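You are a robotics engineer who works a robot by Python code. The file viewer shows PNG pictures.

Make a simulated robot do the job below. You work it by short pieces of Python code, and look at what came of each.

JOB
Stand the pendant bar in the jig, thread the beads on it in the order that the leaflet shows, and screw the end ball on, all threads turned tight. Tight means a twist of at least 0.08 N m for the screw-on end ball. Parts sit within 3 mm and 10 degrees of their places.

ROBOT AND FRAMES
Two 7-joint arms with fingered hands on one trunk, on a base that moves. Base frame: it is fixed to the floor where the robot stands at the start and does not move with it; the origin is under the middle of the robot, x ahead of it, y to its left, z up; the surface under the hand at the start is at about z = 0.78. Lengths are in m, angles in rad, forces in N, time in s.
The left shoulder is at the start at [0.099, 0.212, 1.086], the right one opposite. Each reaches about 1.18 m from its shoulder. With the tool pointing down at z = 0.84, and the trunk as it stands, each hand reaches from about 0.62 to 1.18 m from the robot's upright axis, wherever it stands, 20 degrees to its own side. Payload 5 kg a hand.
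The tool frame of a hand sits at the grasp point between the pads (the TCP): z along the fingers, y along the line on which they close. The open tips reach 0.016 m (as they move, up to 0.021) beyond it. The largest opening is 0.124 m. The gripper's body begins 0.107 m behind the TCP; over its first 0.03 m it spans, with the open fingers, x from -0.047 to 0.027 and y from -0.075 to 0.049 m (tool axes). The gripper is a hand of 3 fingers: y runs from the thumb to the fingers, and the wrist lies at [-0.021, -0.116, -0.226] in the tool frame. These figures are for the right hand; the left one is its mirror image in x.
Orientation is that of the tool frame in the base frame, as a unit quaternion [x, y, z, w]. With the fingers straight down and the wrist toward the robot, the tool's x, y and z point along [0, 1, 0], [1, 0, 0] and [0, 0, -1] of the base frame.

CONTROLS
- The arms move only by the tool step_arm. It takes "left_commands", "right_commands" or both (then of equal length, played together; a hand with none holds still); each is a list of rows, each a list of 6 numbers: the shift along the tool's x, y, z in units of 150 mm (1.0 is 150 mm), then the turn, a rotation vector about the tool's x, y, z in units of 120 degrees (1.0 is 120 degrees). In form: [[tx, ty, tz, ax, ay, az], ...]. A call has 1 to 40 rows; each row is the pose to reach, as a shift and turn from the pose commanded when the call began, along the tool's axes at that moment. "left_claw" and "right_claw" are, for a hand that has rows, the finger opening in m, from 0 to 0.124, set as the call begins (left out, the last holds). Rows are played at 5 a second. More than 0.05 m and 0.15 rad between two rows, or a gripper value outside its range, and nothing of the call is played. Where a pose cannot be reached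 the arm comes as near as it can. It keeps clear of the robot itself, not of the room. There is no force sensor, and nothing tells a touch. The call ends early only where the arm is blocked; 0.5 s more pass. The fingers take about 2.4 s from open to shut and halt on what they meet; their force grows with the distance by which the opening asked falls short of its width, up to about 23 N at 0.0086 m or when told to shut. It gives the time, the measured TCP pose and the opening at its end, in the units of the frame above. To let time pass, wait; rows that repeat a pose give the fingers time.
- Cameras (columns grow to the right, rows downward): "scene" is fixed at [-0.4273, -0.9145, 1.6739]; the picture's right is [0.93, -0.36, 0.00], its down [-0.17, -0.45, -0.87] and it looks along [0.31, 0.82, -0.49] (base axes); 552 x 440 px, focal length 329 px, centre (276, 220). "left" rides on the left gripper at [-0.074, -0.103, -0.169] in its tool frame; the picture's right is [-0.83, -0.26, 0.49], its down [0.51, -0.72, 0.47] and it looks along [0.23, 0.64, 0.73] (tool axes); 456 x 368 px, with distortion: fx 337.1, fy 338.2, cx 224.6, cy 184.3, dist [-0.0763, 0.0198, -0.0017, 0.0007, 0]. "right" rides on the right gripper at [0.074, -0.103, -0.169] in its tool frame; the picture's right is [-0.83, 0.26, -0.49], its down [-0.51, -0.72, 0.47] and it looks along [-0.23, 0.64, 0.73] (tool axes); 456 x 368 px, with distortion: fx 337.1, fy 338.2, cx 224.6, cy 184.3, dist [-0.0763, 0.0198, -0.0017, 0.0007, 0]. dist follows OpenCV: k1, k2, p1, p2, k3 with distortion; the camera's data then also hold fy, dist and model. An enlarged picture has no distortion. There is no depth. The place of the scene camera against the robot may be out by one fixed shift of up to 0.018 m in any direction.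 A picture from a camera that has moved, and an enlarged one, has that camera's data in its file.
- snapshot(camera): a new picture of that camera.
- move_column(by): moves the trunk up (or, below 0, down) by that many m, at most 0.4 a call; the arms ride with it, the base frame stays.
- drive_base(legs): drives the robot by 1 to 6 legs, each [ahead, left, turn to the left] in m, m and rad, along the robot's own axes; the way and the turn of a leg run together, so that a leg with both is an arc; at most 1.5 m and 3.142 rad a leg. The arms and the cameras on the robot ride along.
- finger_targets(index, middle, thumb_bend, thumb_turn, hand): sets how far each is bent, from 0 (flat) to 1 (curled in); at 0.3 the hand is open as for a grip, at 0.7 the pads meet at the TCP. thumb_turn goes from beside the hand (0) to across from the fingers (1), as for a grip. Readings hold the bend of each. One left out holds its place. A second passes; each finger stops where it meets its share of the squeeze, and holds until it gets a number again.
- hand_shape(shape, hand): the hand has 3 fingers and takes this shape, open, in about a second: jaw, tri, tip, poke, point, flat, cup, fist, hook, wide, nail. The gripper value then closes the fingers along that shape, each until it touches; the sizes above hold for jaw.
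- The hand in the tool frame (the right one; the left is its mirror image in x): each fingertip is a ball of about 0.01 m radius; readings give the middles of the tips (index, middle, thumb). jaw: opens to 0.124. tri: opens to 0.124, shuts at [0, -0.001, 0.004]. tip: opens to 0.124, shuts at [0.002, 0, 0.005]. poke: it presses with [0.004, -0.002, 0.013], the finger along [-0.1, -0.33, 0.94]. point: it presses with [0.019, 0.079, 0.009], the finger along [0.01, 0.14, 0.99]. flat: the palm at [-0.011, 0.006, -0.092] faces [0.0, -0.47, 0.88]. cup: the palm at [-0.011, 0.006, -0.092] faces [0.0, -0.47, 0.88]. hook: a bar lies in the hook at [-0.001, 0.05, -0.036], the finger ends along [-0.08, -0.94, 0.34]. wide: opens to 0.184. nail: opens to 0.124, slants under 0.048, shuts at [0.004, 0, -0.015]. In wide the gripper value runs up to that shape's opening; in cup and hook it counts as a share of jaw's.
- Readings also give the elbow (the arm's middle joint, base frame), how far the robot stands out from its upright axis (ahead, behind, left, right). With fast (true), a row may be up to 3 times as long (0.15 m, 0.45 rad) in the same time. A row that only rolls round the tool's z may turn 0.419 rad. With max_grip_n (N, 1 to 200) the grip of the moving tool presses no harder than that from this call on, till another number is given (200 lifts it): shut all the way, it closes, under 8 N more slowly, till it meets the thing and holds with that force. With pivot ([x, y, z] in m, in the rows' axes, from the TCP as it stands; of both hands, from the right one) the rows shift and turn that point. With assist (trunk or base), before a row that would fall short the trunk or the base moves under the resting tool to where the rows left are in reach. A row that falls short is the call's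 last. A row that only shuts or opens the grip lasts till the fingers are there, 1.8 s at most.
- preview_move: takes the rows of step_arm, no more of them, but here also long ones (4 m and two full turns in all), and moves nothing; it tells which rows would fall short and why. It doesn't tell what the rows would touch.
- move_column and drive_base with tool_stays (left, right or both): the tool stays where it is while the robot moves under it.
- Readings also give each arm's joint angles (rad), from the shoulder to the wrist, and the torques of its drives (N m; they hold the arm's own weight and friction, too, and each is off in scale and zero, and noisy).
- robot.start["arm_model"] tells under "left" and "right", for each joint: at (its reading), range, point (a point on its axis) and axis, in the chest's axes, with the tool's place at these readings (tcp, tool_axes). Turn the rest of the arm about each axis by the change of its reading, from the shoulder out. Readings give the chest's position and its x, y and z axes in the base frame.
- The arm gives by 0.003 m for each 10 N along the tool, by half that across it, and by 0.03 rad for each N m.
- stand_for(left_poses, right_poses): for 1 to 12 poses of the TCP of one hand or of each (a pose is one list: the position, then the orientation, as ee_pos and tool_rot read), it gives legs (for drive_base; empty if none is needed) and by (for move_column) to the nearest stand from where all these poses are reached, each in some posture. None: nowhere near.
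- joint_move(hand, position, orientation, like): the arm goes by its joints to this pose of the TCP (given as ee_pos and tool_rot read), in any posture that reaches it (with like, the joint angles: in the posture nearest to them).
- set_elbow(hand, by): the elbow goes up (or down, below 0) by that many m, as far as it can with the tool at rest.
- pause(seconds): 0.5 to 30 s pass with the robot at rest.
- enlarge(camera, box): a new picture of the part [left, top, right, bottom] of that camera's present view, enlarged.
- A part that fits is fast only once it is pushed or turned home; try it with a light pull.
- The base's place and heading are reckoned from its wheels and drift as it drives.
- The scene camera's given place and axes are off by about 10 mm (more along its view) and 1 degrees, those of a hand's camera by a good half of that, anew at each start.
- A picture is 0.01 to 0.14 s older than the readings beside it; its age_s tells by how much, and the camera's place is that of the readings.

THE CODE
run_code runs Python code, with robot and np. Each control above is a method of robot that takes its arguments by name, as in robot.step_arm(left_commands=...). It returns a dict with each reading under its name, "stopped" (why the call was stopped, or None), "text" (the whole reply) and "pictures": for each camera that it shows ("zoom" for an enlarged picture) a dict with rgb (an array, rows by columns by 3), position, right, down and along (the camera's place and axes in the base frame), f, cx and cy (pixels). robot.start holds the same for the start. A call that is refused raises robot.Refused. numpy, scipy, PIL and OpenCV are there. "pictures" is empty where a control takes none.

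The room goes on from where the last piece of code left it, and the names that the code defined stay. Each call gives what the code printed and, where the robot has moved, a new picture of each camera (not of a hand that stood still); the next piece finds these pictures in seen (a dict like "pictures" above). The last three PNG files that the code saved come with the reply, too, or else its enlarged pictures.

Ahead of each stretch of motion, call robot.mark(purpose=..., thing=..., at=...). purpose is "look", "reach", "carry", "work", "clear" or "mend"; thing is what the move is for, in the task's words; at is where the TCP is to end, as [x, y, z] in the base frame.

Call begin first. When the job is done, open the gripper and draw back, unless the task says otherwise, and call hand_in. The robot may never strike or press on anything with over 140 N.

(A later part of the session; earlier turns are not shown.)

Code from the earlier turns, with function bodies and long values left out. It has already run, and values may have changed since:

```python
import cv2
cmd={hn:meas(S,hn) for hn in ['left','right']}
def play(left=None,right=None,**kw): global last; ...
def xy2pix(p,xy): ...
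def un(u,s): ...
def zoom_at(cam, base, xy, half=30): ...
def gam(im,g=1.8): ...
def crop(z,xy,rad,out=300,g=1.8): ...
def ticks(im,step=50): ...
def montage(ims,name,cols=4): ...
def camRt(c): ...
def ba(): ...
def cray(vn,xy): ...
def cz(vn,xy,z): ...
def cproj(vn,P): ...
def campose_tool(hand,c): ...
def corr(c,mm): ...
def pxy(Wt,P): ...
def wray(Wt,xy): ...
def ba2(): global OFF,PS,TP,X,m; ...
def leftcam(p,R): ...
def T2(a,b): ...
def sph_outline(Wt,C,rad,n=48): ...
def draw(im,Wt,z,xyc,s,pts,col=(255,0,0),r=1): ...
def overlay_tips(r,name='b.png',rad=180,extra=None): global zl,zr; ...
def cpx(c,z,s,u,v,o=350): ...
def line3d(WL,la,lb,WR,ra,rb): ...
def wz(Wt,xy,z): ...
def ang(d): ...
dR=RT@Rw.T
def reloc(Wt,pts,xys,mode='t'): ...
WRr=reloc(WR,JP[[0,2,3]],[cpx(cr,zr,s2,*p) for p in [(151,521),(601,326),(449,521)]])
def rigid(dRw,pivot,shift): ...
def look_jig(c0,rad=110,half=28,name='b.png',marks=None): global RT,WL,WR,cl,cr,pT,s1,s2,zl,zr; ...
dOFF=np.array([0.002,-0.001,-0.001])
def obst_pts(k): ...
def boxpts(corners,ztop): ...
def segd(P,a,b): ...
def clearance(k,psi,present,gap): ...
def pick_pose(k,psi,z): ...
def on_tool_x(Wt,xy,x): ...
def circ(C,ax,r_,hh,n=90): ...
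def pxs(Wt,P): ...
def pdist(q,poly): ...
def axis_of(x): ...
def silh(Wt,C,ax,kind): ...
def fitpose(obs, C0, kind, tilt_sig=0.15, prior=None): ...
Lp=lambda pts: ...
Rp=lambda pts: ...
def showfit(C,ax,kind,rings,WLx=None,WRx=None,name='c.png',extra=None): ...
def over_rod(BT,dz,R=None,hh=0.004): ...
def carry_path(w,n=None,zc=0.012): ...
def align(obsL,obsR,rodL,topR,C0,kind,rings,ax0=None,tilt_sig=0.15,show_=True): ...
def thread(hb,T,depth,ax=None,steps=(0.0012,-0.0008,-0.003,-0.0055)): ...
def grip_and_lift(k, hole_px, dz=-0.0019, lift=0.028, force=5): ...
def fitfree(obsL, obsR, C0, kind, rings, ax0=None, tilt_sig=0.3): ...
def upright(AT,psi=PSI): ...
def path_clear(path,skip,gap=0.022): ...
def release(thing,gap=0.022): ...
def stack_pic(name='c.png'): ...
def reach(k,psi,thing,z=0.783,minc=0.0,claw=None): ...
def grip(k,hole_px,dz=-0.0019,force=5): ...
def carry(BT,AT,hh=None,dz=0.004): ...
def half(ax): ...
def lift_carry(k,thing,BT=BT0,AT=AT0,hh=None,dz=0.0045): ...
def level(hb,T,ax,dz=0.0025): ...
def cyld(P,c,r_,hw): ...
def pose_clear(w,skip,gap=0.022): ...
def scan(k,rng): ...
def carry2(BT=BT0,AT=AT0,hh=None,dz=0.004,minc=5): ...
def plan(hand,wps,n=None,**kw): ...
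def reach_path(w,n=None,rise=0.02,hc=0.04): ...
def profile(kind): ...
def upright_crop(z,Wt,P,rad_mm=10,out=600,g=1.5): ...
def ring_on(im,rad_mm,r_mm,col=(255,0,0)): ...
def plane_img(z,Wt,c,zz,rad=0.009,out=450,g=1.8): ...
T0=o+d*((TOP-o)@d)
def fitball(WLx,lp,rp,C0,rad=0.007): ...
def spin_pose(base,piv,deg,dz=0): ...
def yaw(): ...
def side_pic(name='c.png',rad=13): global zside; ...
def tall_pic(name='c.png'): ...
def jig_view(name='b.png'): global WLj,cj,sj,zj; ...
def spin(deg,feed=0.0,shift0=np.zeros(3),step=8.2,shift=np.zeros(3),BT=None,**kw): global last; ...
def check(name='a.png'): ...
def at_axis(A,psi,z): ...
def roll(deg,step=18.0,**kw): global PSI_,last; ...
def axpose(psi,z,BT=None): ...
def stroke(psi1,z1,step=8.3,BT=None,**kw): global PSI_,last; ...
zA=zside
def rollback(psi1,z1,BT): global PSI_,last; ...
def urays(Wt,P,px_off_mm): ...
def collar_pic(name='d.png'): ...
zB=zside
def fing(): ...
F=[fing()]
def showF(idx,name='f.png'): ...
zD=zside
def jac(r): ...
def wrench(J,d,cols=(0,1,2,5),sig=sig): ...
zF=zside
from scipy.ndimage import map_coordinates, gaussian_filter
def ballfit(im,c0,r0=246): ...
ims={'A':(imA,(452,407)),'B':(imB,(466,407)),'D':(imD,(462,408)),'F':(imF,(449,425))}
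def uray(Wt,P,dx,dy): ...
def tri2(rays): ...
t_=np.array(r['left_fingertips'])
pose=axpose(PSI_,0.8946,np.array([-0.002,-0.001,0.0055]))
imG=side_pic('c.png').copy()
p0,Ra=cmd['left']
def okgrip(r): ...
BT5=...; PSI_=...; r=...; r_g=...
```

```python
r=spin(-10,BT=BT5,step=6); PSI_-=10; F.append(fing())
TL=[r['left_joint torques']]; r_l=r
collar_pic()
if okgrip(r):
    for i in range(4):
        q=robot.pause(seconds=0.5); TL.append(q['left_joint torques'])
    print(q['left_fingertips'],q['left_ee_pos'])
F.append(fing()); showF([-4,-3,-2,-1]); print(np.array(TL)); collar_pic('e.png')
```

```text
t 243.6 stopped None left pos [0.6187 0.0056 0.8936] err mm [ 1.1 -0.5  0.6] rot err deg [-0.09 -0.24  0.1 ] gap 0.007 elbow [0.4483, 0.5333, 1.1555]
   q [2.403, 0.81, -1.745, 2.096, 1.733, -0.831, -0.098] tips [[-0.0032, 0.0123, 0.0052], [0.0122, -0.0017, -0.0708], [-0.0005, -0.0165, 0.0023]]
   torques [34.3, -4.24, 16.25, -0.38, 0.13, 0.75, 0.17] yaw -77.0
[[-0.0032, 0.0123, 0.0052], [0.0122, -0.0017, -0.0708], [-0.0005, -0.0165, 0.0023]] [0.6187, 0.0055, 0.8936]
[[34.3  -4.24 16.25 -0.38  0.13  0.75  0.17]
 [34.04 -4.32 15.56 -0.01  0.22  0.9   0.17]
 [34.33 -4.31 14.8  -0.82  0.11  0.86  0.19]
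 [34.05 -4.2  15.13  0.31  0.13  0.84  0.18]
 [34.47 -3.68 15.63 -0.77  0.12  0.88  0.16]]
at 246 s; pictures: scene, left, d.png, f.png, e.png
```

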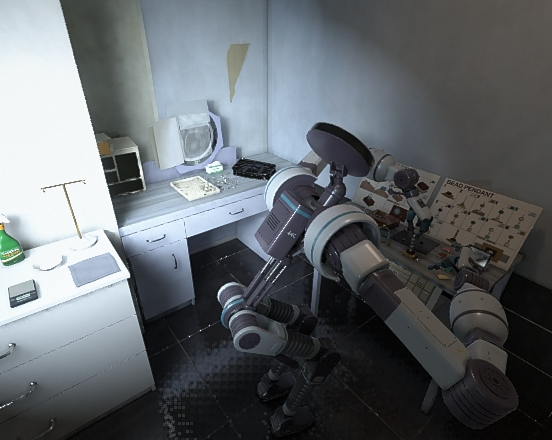

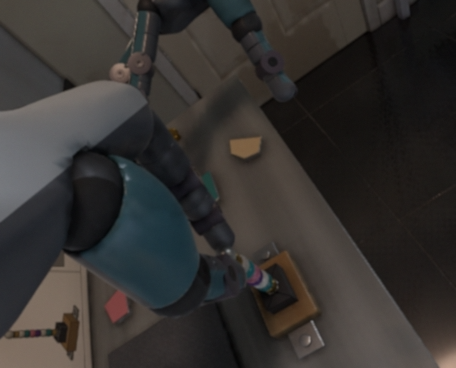

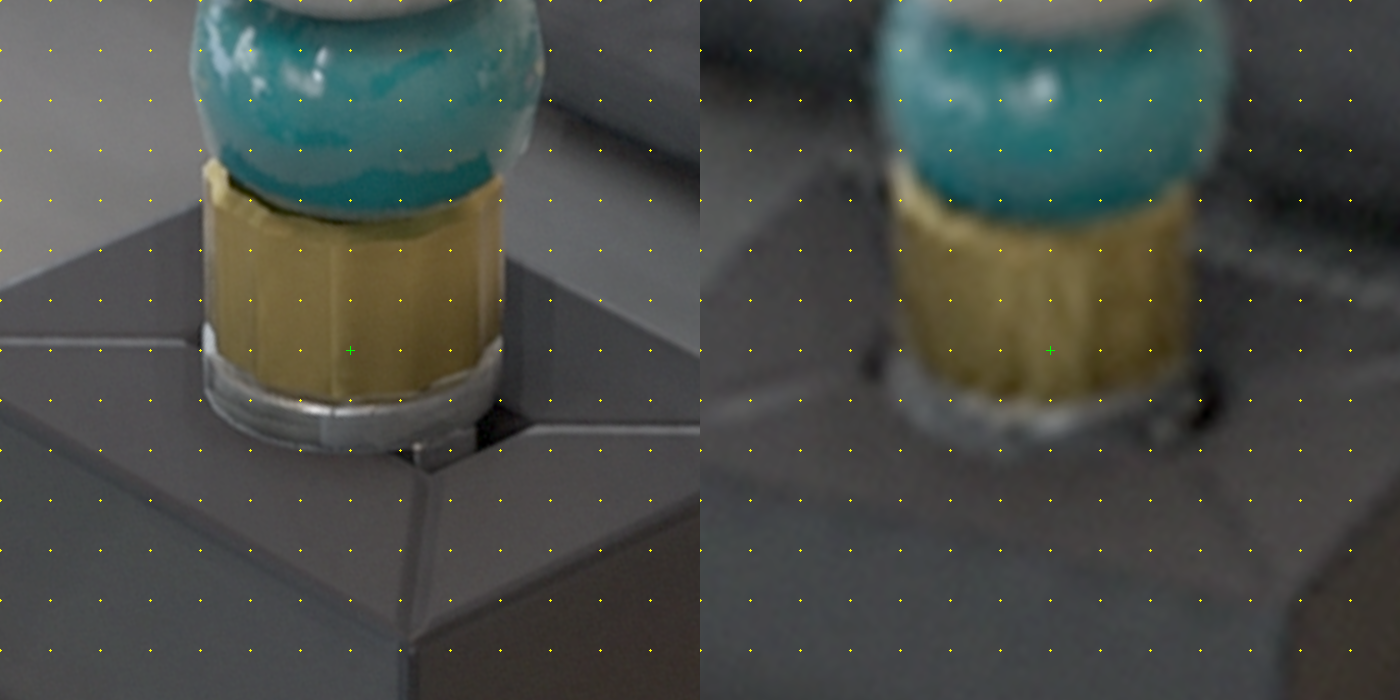

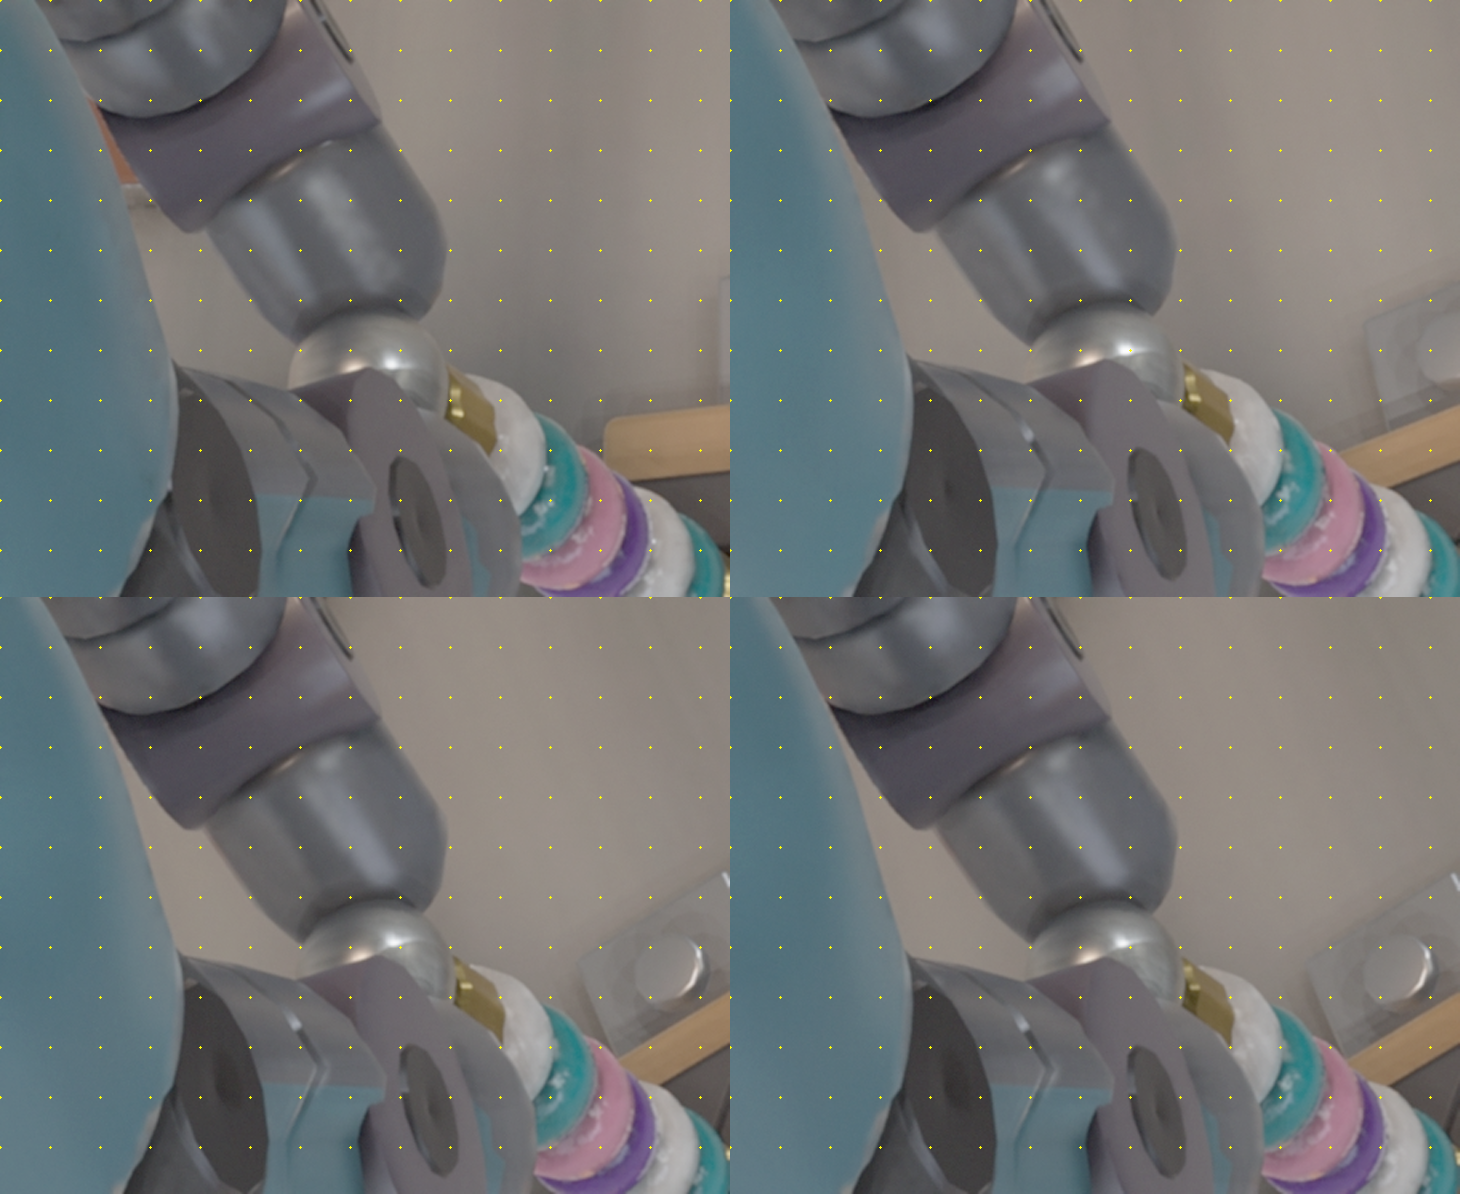

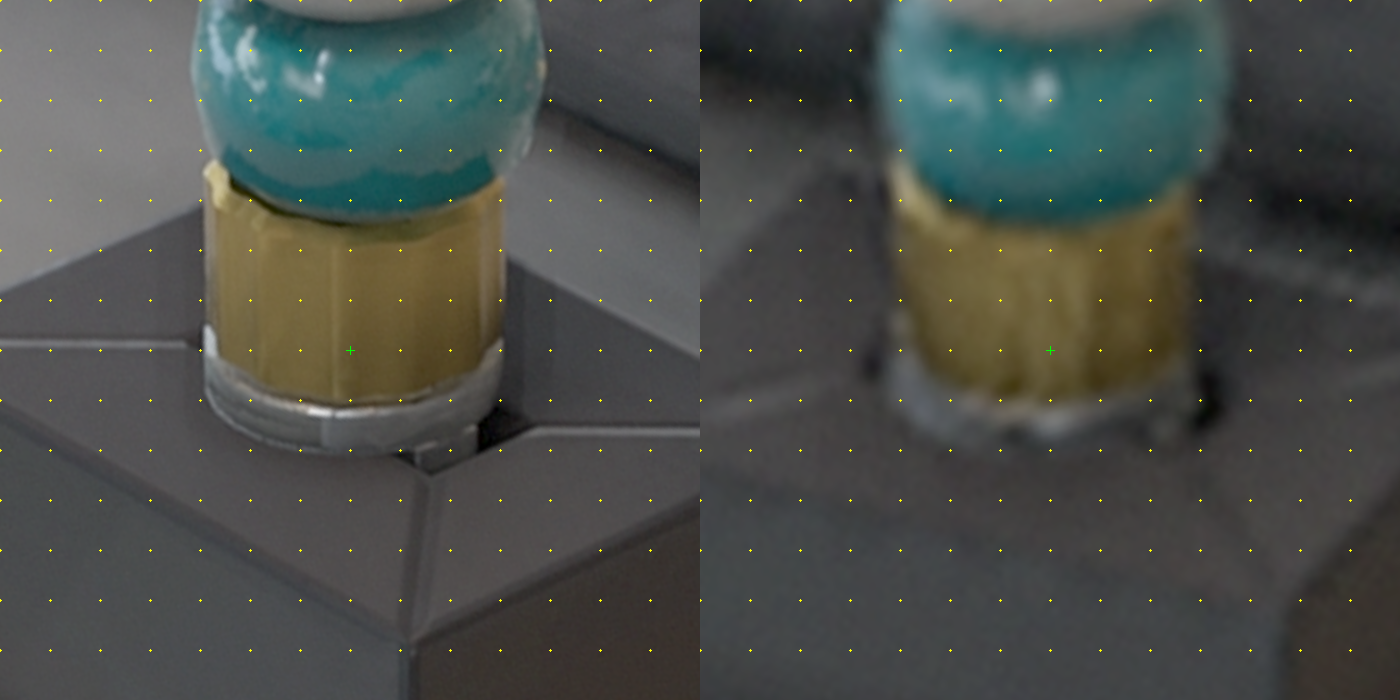

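```python
def topcrop(im,f):
    M=np.array([[2.2,0,500-2.2*f[0]],[0,2.2,-2.2*(f[1]-260)]])
    o=cv2.warpAffine(im,M,(1000,330),flags=cv2.INTER_CUBIC).astype(float).mean(-1)
    o=gaussian_filter(o,2.5); o=o-0.85*gaussian_filter(o,25); o=(o-np.percentile(o,2))/(np.percentile(o,98)-np.percentile(o,2))
    return np.repeat((np.clip(o,0,1)*255).astype(np.uint8)[...,None],3,-1)
def clean(z): return upright_crop(z,WRr,T0+[0,0,-0.002],13,910,1.4)
outs=[]
for k,z_ in (('A',zA),('B',zB),('D',zD),('F',zF)):
    im=clean(z_); f=ballfit(im,ims[k][1]); outs.append(topcrop(im,f))
f=ballfit(imG,(466,425)); print(f); outs.append(topcrop(imG,f))
montage(outs,'g.png',1)
```

```text
[465.2293 423.4762 245.3196]
at 246 s; pictures: g.png
```

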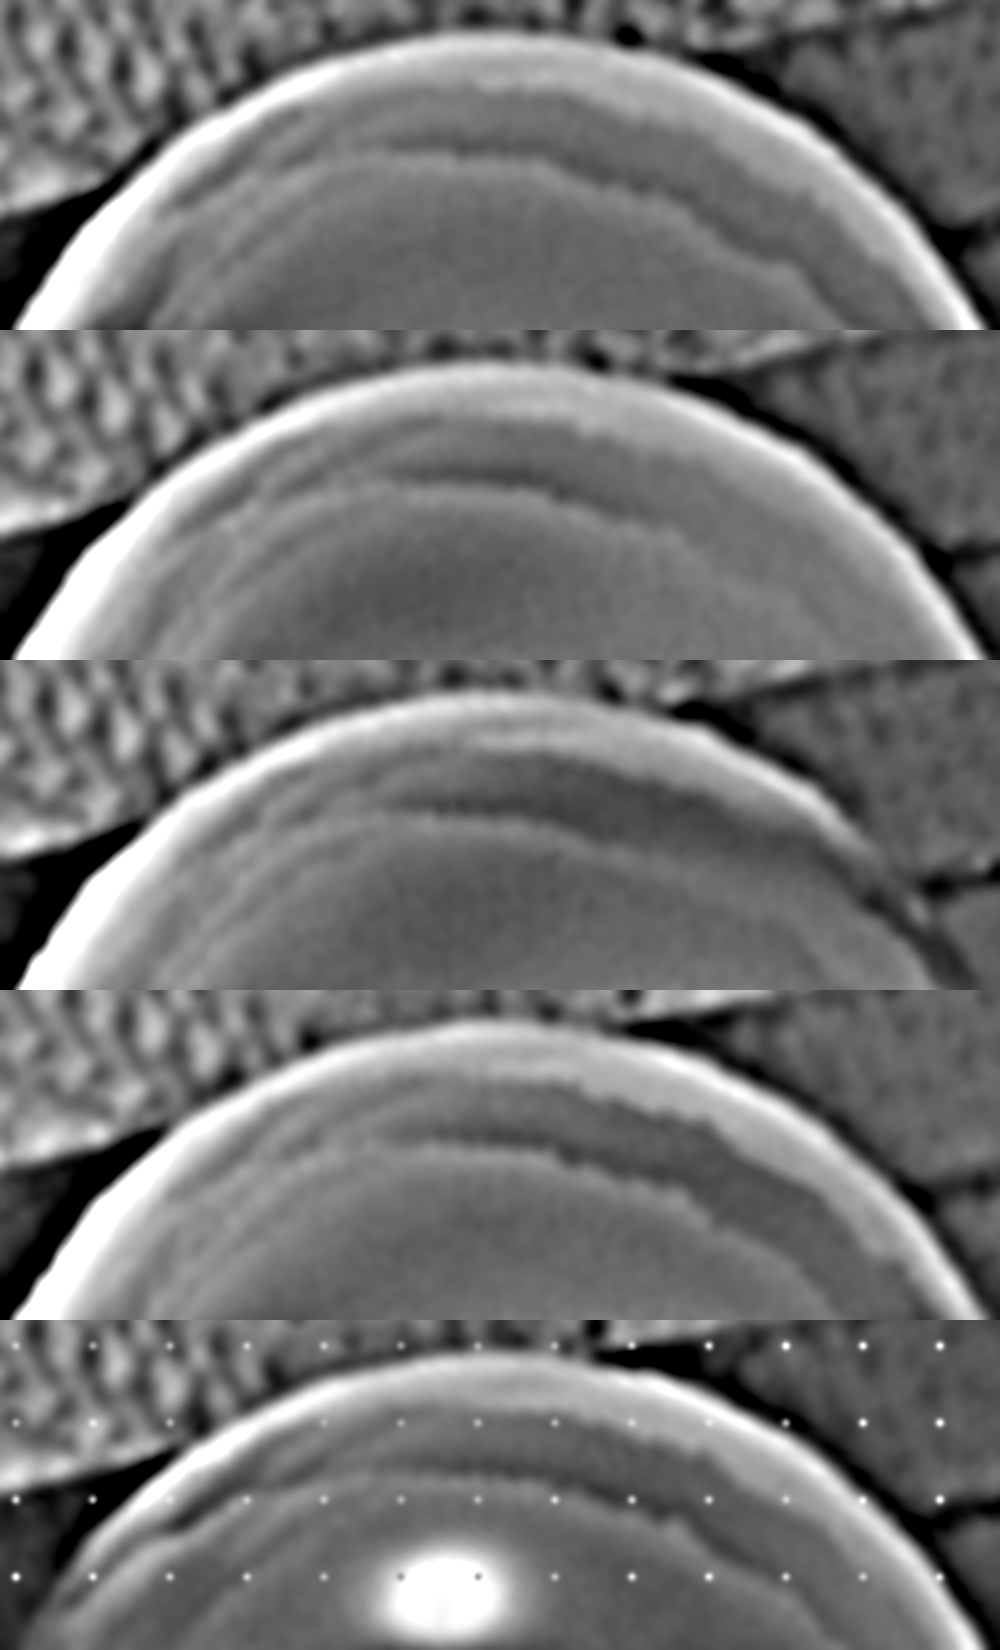

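```python
robot.mark(purpose='work',thing='screw-on end ball',at=[float(v) for v in cmd['left'][0]+dOFF])
r=spin(-20,BT=BT5,step=6); PSI_-=20; F.append(fing())
showF([-2,-1]); collar_pic(); check('a.png')
```

```text
t 247.2 stopped None left pos [0.6191 0.0045 0.8928] err mm [ 1.8 -0.9 -0.2] rot err deg [-0.11  0.01  0.23] gap 0.007 elbow [0.4647, 0.5189, 1.1315]
   q [2.32, 0.768, -1.662, 1.983, 1.995, -0.967, -0.593] tips [[-0.0032, 0.0123, 0.0052], [0.0122, -0.0017, -0.0708], [-0.0003, -0.0157, 0.0032]]
   torques [36.62, -2.72, 15.85, 0.32, 0.36, 0.68, 0.13] yaw -97.0
at 247 s; pictures: scene, left, f.png, d.png, a.png
```

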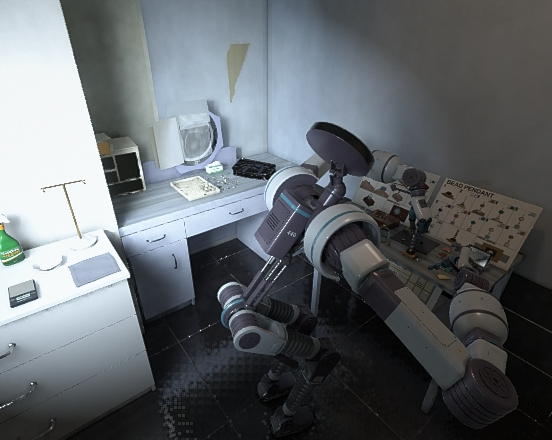

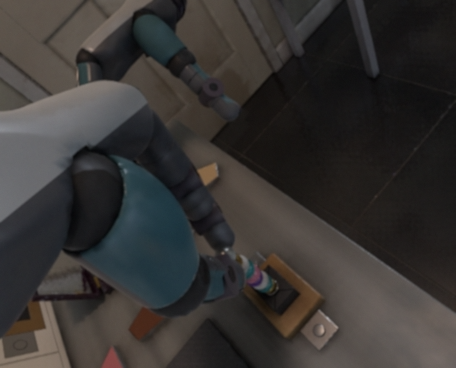

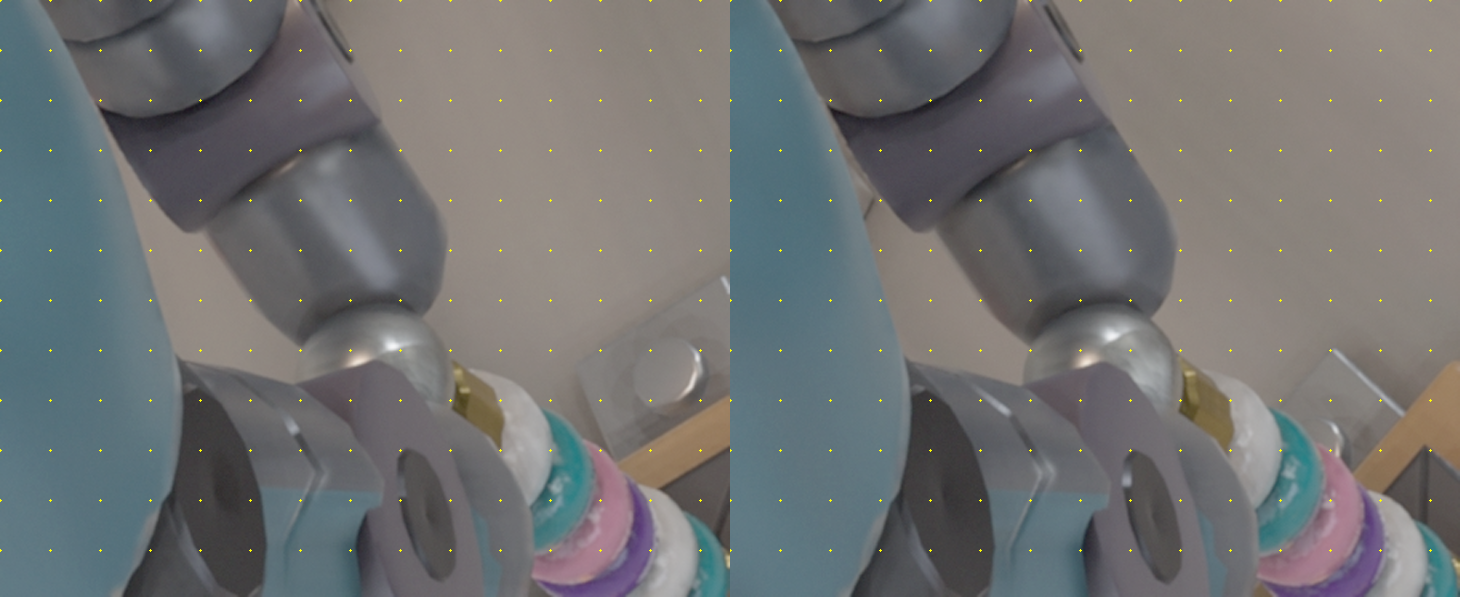

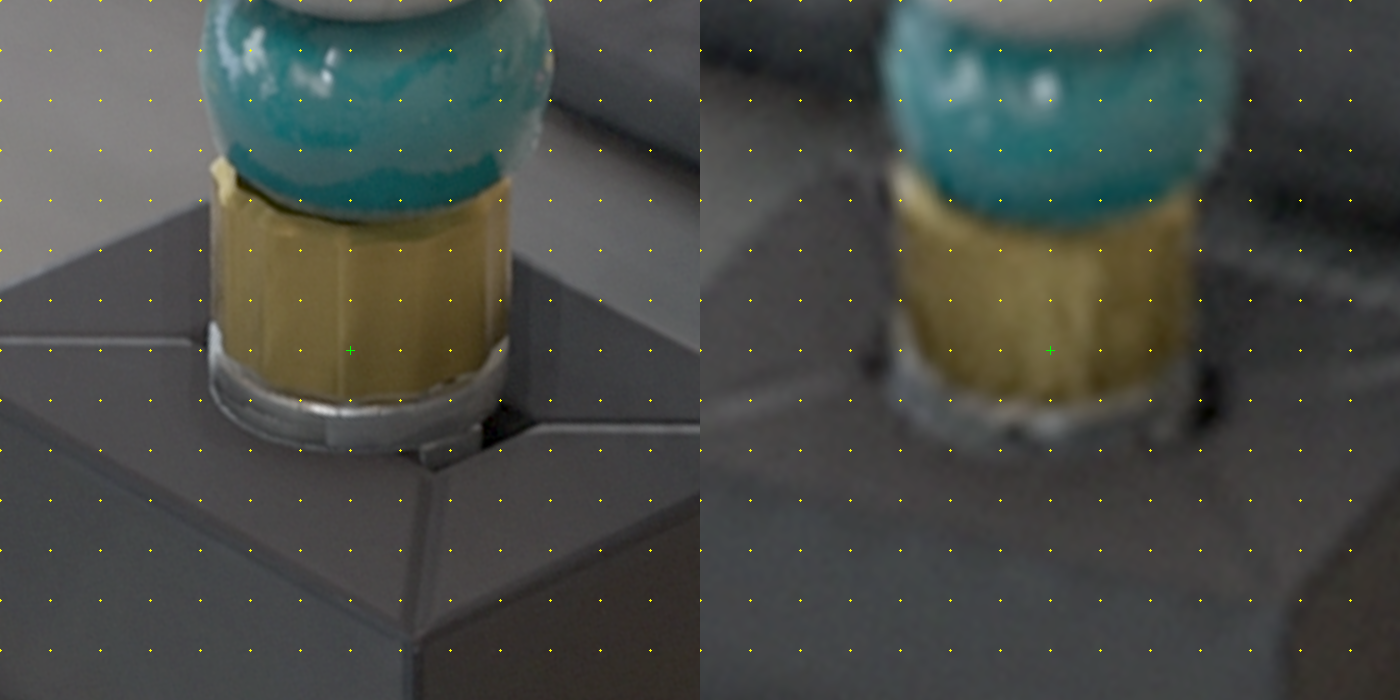

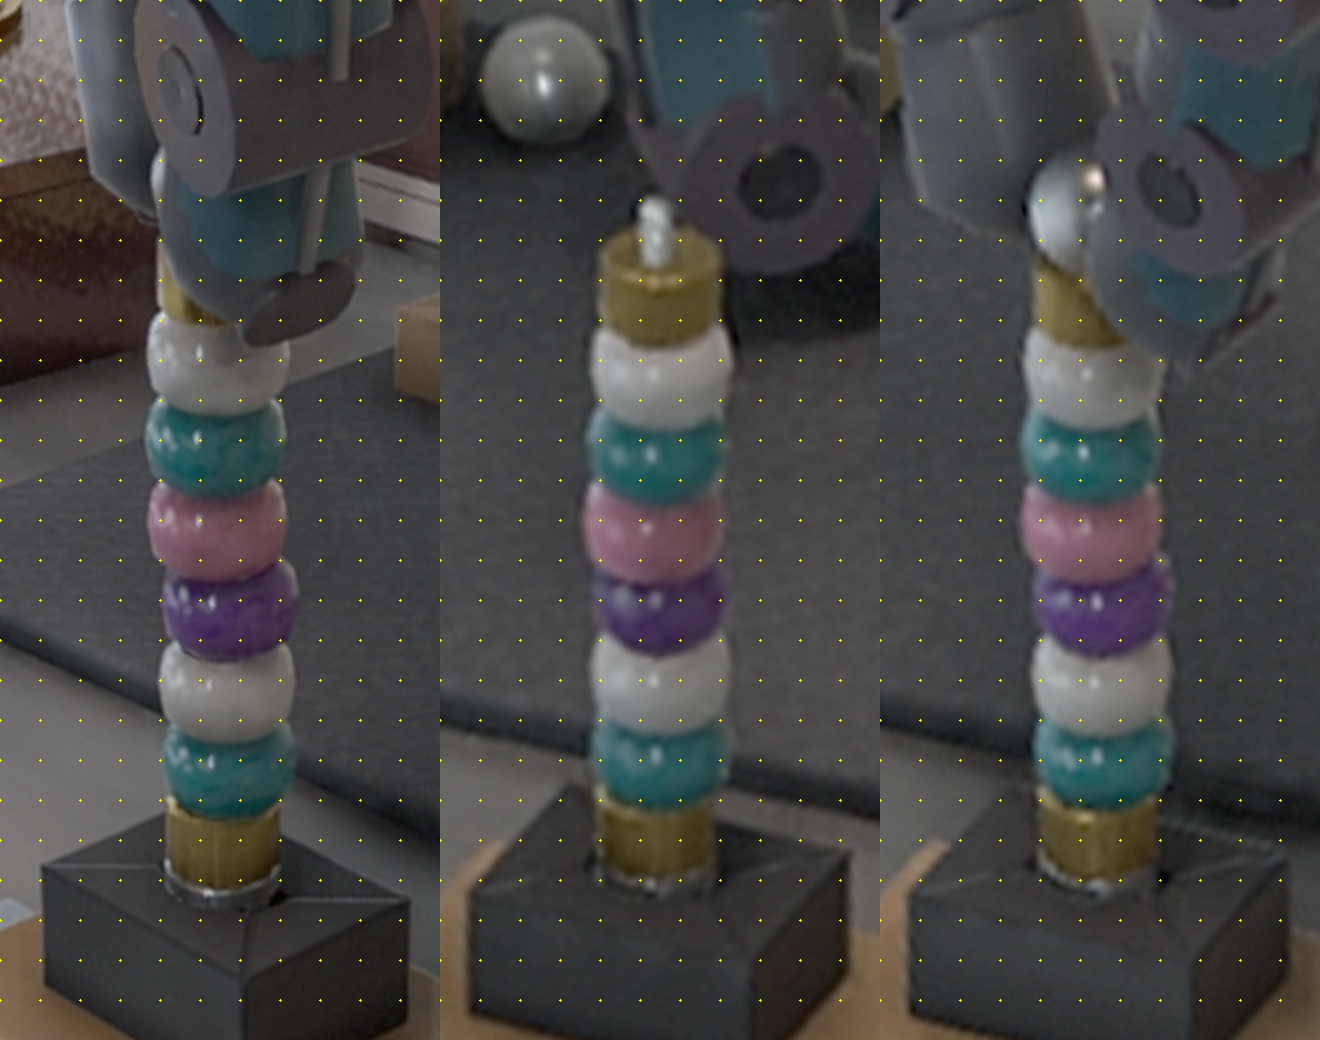

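```python
r=spin(-22,feed=0.002,BT=BT5,step=6); PSI_-=22; F.append(fing())
showF([-2,-1]); collar_pic()
```

```text
t 248.7 stopped None left pos [0.6183 0.0052 0.8918] err mm [1.6 0.4 0.8] rot err deg [-0.36 -0.02  0.29] gap 0.0073 elbow [0.4917, 0.491, 1.1112]
   q [2.285, 0.696, -1.597, 1.873, 2.171, -1.185, -1.002] tips [[-0.0032, 0.0123, 0.0052], [0.0122, -0.0017, -0.0708], [-0.0003, -0.0157, 0.0032]]
   torques [36.85, -1.95, 14.59, 0.61, 0.3, 0.39, 0.09] yaw -119.0
at 249 s; pictures: scene, left, f.png, d.png
```

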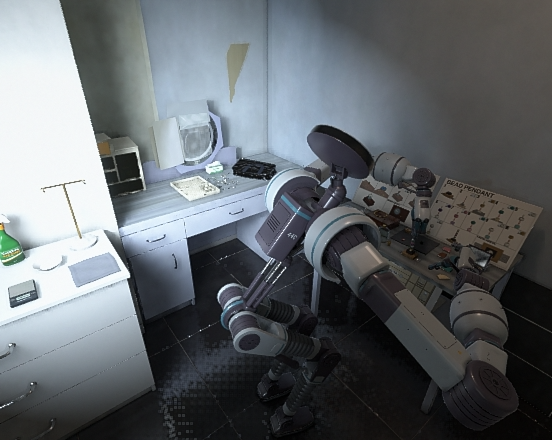

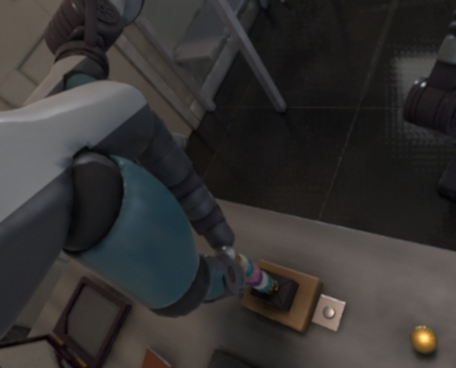

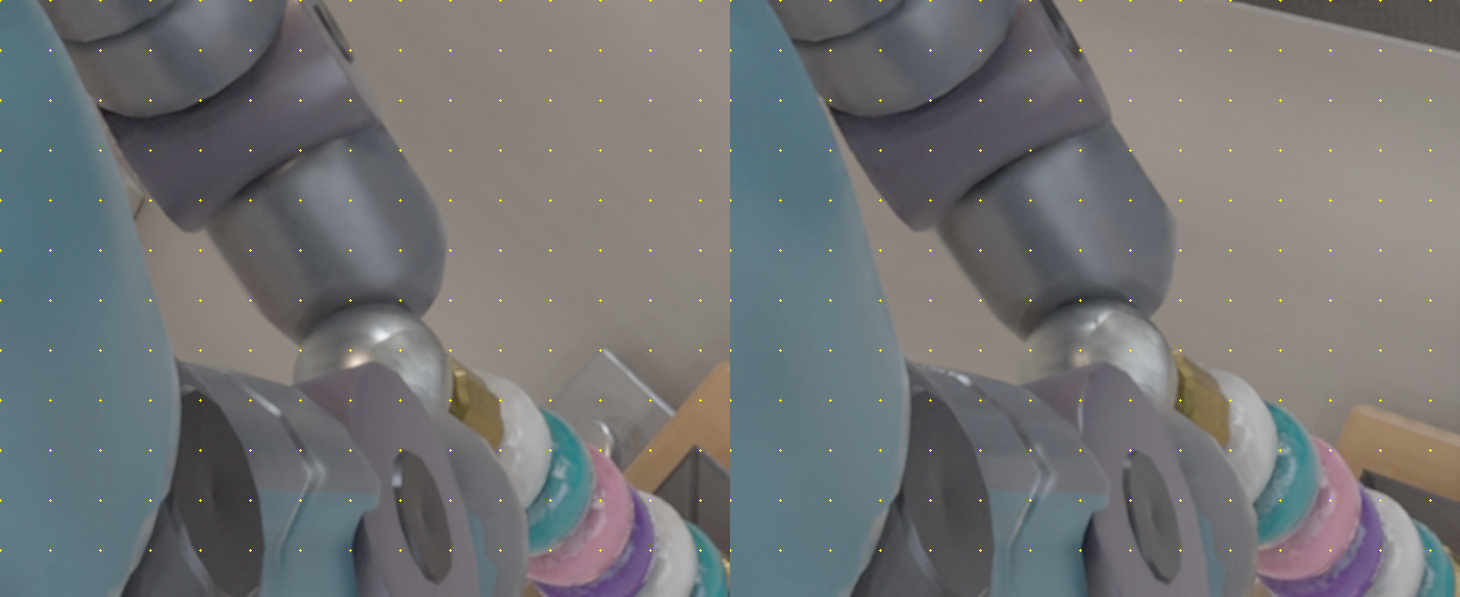

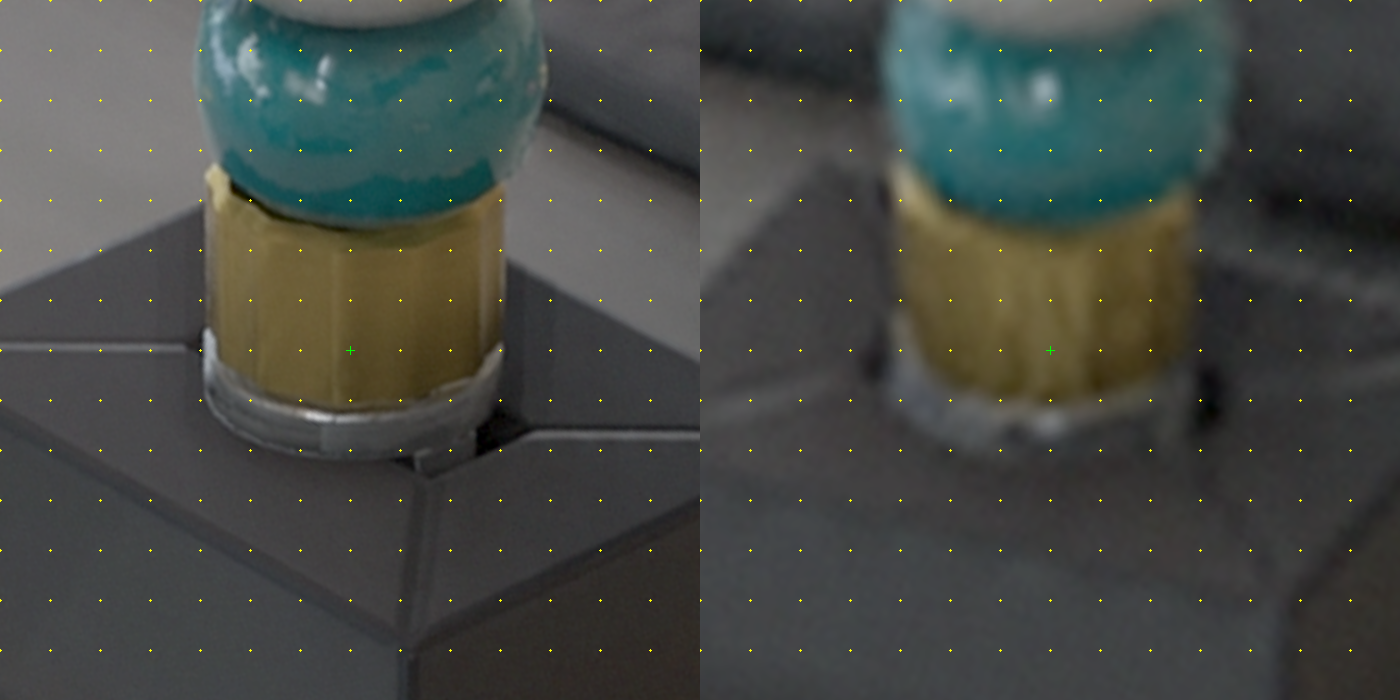

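```python
r_l=r; TL=[r['left_joint torques']]
for i in range(11): TL.append(robot.pause(seconds=0.5)['left_joint torques'])
F.append(fing())
robot.mark(purpose='clear',thing='screw-on end ball',at=[float(v) for v in cmd['left'][0]+dOFF])
r=play([cmd['left']],left_claw=0.028); TU=[r['left_joint torques']]
for i in range(11): q=robot.pause(seconds=0.5); TU.append(q['left_joint torques'])
TL=np.array(TL); TU=np.array(TU); print(TL.mean(0),TL.std(0)); print(TU.mean(0),TU.std(0)); print(TL[:,6],TU[:,6]); print(q['left_ee_pos'],q['left_joint angles'])
J,_=jac(r); d=TL.mean(0)-TU.mean(0); sg=np.sqrt((TL.var(0)+TU.var(0))/11)
print('d',d,'sg',sg); print(J)
print(wrench(J,d,sig=sg)); print(wrench(J,d,sig=np.hypot(sg,[0.3,0.3,0.3,0.3,0.02,0.02,0.01])))
showF([-2,-1]); collar_pic()
```

```text
t 255.7 stopped None left pos [0.6175 0.0033 0.8896] err mm [ 0.8 -1.5 -1.4] rot err deg [-0.08  0.14  0.29] gap 0.0269 elbow [0.4904, 0.489, 1.1121]
   q [2.283, 0.695, -1.599, 1.871, 2.168, -1.185, -1.004] tips [[-0.0006, 0.0244, 0.0052], [0.0117, -0.0034, -0.0586], [-0.0001, -0.0249, 0.004]]
[36.4358 -2.2417 14.48    0.375   0.2025  0.3325  0.0892] [0.4099 0.2744 0.3589 0.2807 0.05   0.0493 0.033 ]
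[40.2642 -1.9892 17.5942  0.2208  1.06    0.6958  0.2558] [0.3041 0.2632 0.3453 0.2671 0.0611 0.0499 0.063 ]
[0.09 0.12 0.13 0.12 0.03 0.08 0.06 0.12 0.03 0.11 0.1  0.08] [0.3  0.34 0.32 0.27 0.27 0.2  0.37 0.22 0.17 0.19 0.19 0.23]
[0.6175, 0.0033, 0.8896] [2.283, 0.695, -1.599, 1.871, 2.168, -1.185, -1.004]
d [-3.8283 -0.2525 -3.1142  0.1542 -0.8575 -0.3633 -0.1667] sg [0.1539 0.1146 0.1502 0.1168 0.0238 0.0212 0.0215]
[[ 0.1965  0.      0.517   0.     -1.      0.    ]
 [ 0.2051  0.5002  0.016  -0.0777  0.      0.997 ]
 [ 0.1136 -0.1814  0.4885 -0.7658 -0.6403 -0.0597]
 [-0.4885 -0.1139 -0.0317  0.0596  0.0217 -0.998 ]
 [-0.212  -0.0882  0.1047 -0.3853  0.9228 -0.003 ]
 [ 0.122  -0.2209  0.0472 -0.795  -0.3303  0.5088]
 [-0.0495  0.0061  0.0139  0.2891  0.5311  0.7965]]
(array([ 0.356 ,  0.055 , -7.2295, -0.0817]), array([0.093 , 0.1039, 0.1855, 0.0239]), array([-1.045 , -1.3601,  2.5466,  0.2038, -0.8578, -0.5573,  0.751 ]))
(array([ 0.3824,  0.142 , -7.2293, -0.0653]), array([0.1666, 0.1999, 0.4111, 0.0283]), array([-0.4928, -0.6887,  1.1804,  0.1957, -0.2293, -0.1434,  0.1617]))
at 261 s; pictures: scene, left, f.png, d.png
```

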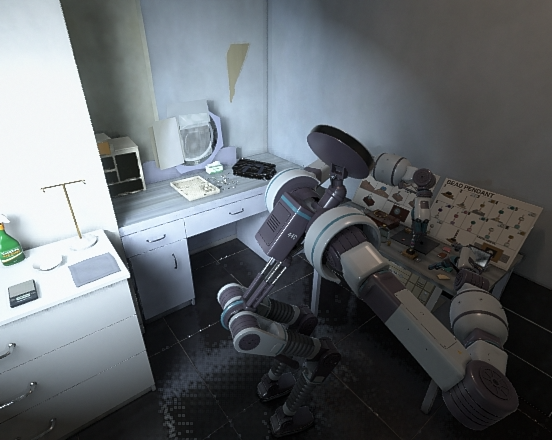

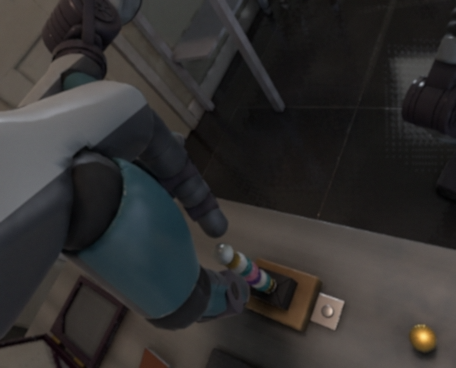

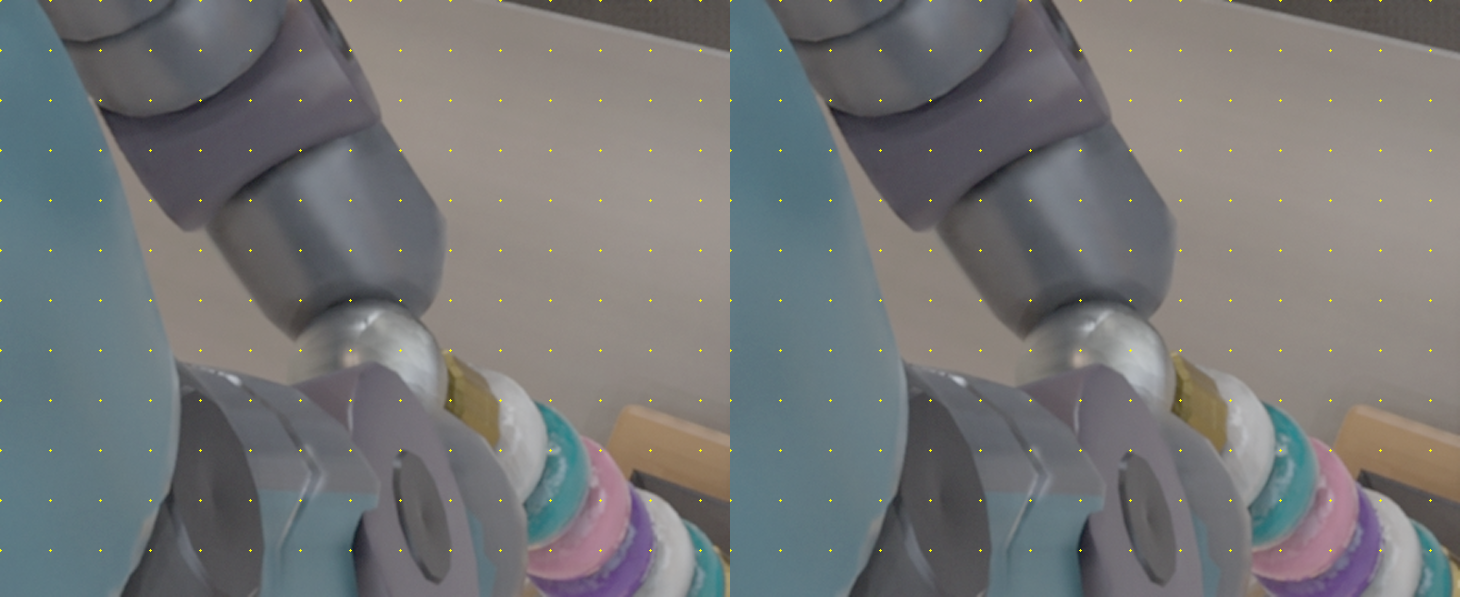

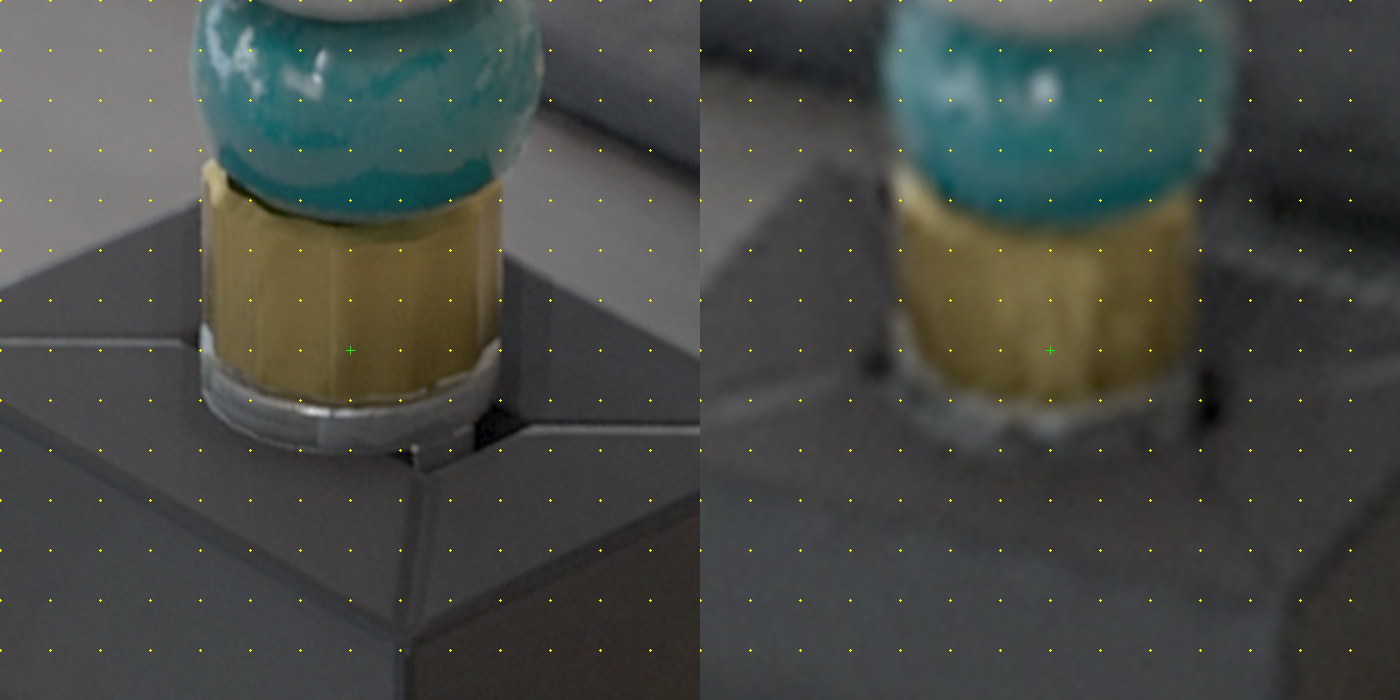

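```python
pose=axpose(PSI_,0.8946,BT5); print(PSI_,pose[0],cmd['left'][0])
robot.mark(purpose='reach',thing='screw-on end ball',at=[float(v) for v in pose[0]+dOFF])
look_jig(T0,rad=200,half=36,marks=[cmd['left'][0]+dOFF+dR@cmd['left'][1]@np.array(t) for t in r['left_fingertips']+[[-0.002,-0.001,0.0012]]])
check('a.png')
```

```text
-119 [0.6176 0.0059 0.8946] [0.6167 0.0048 0.891 ]
at 261 s; pictures: b.png, a.png
```

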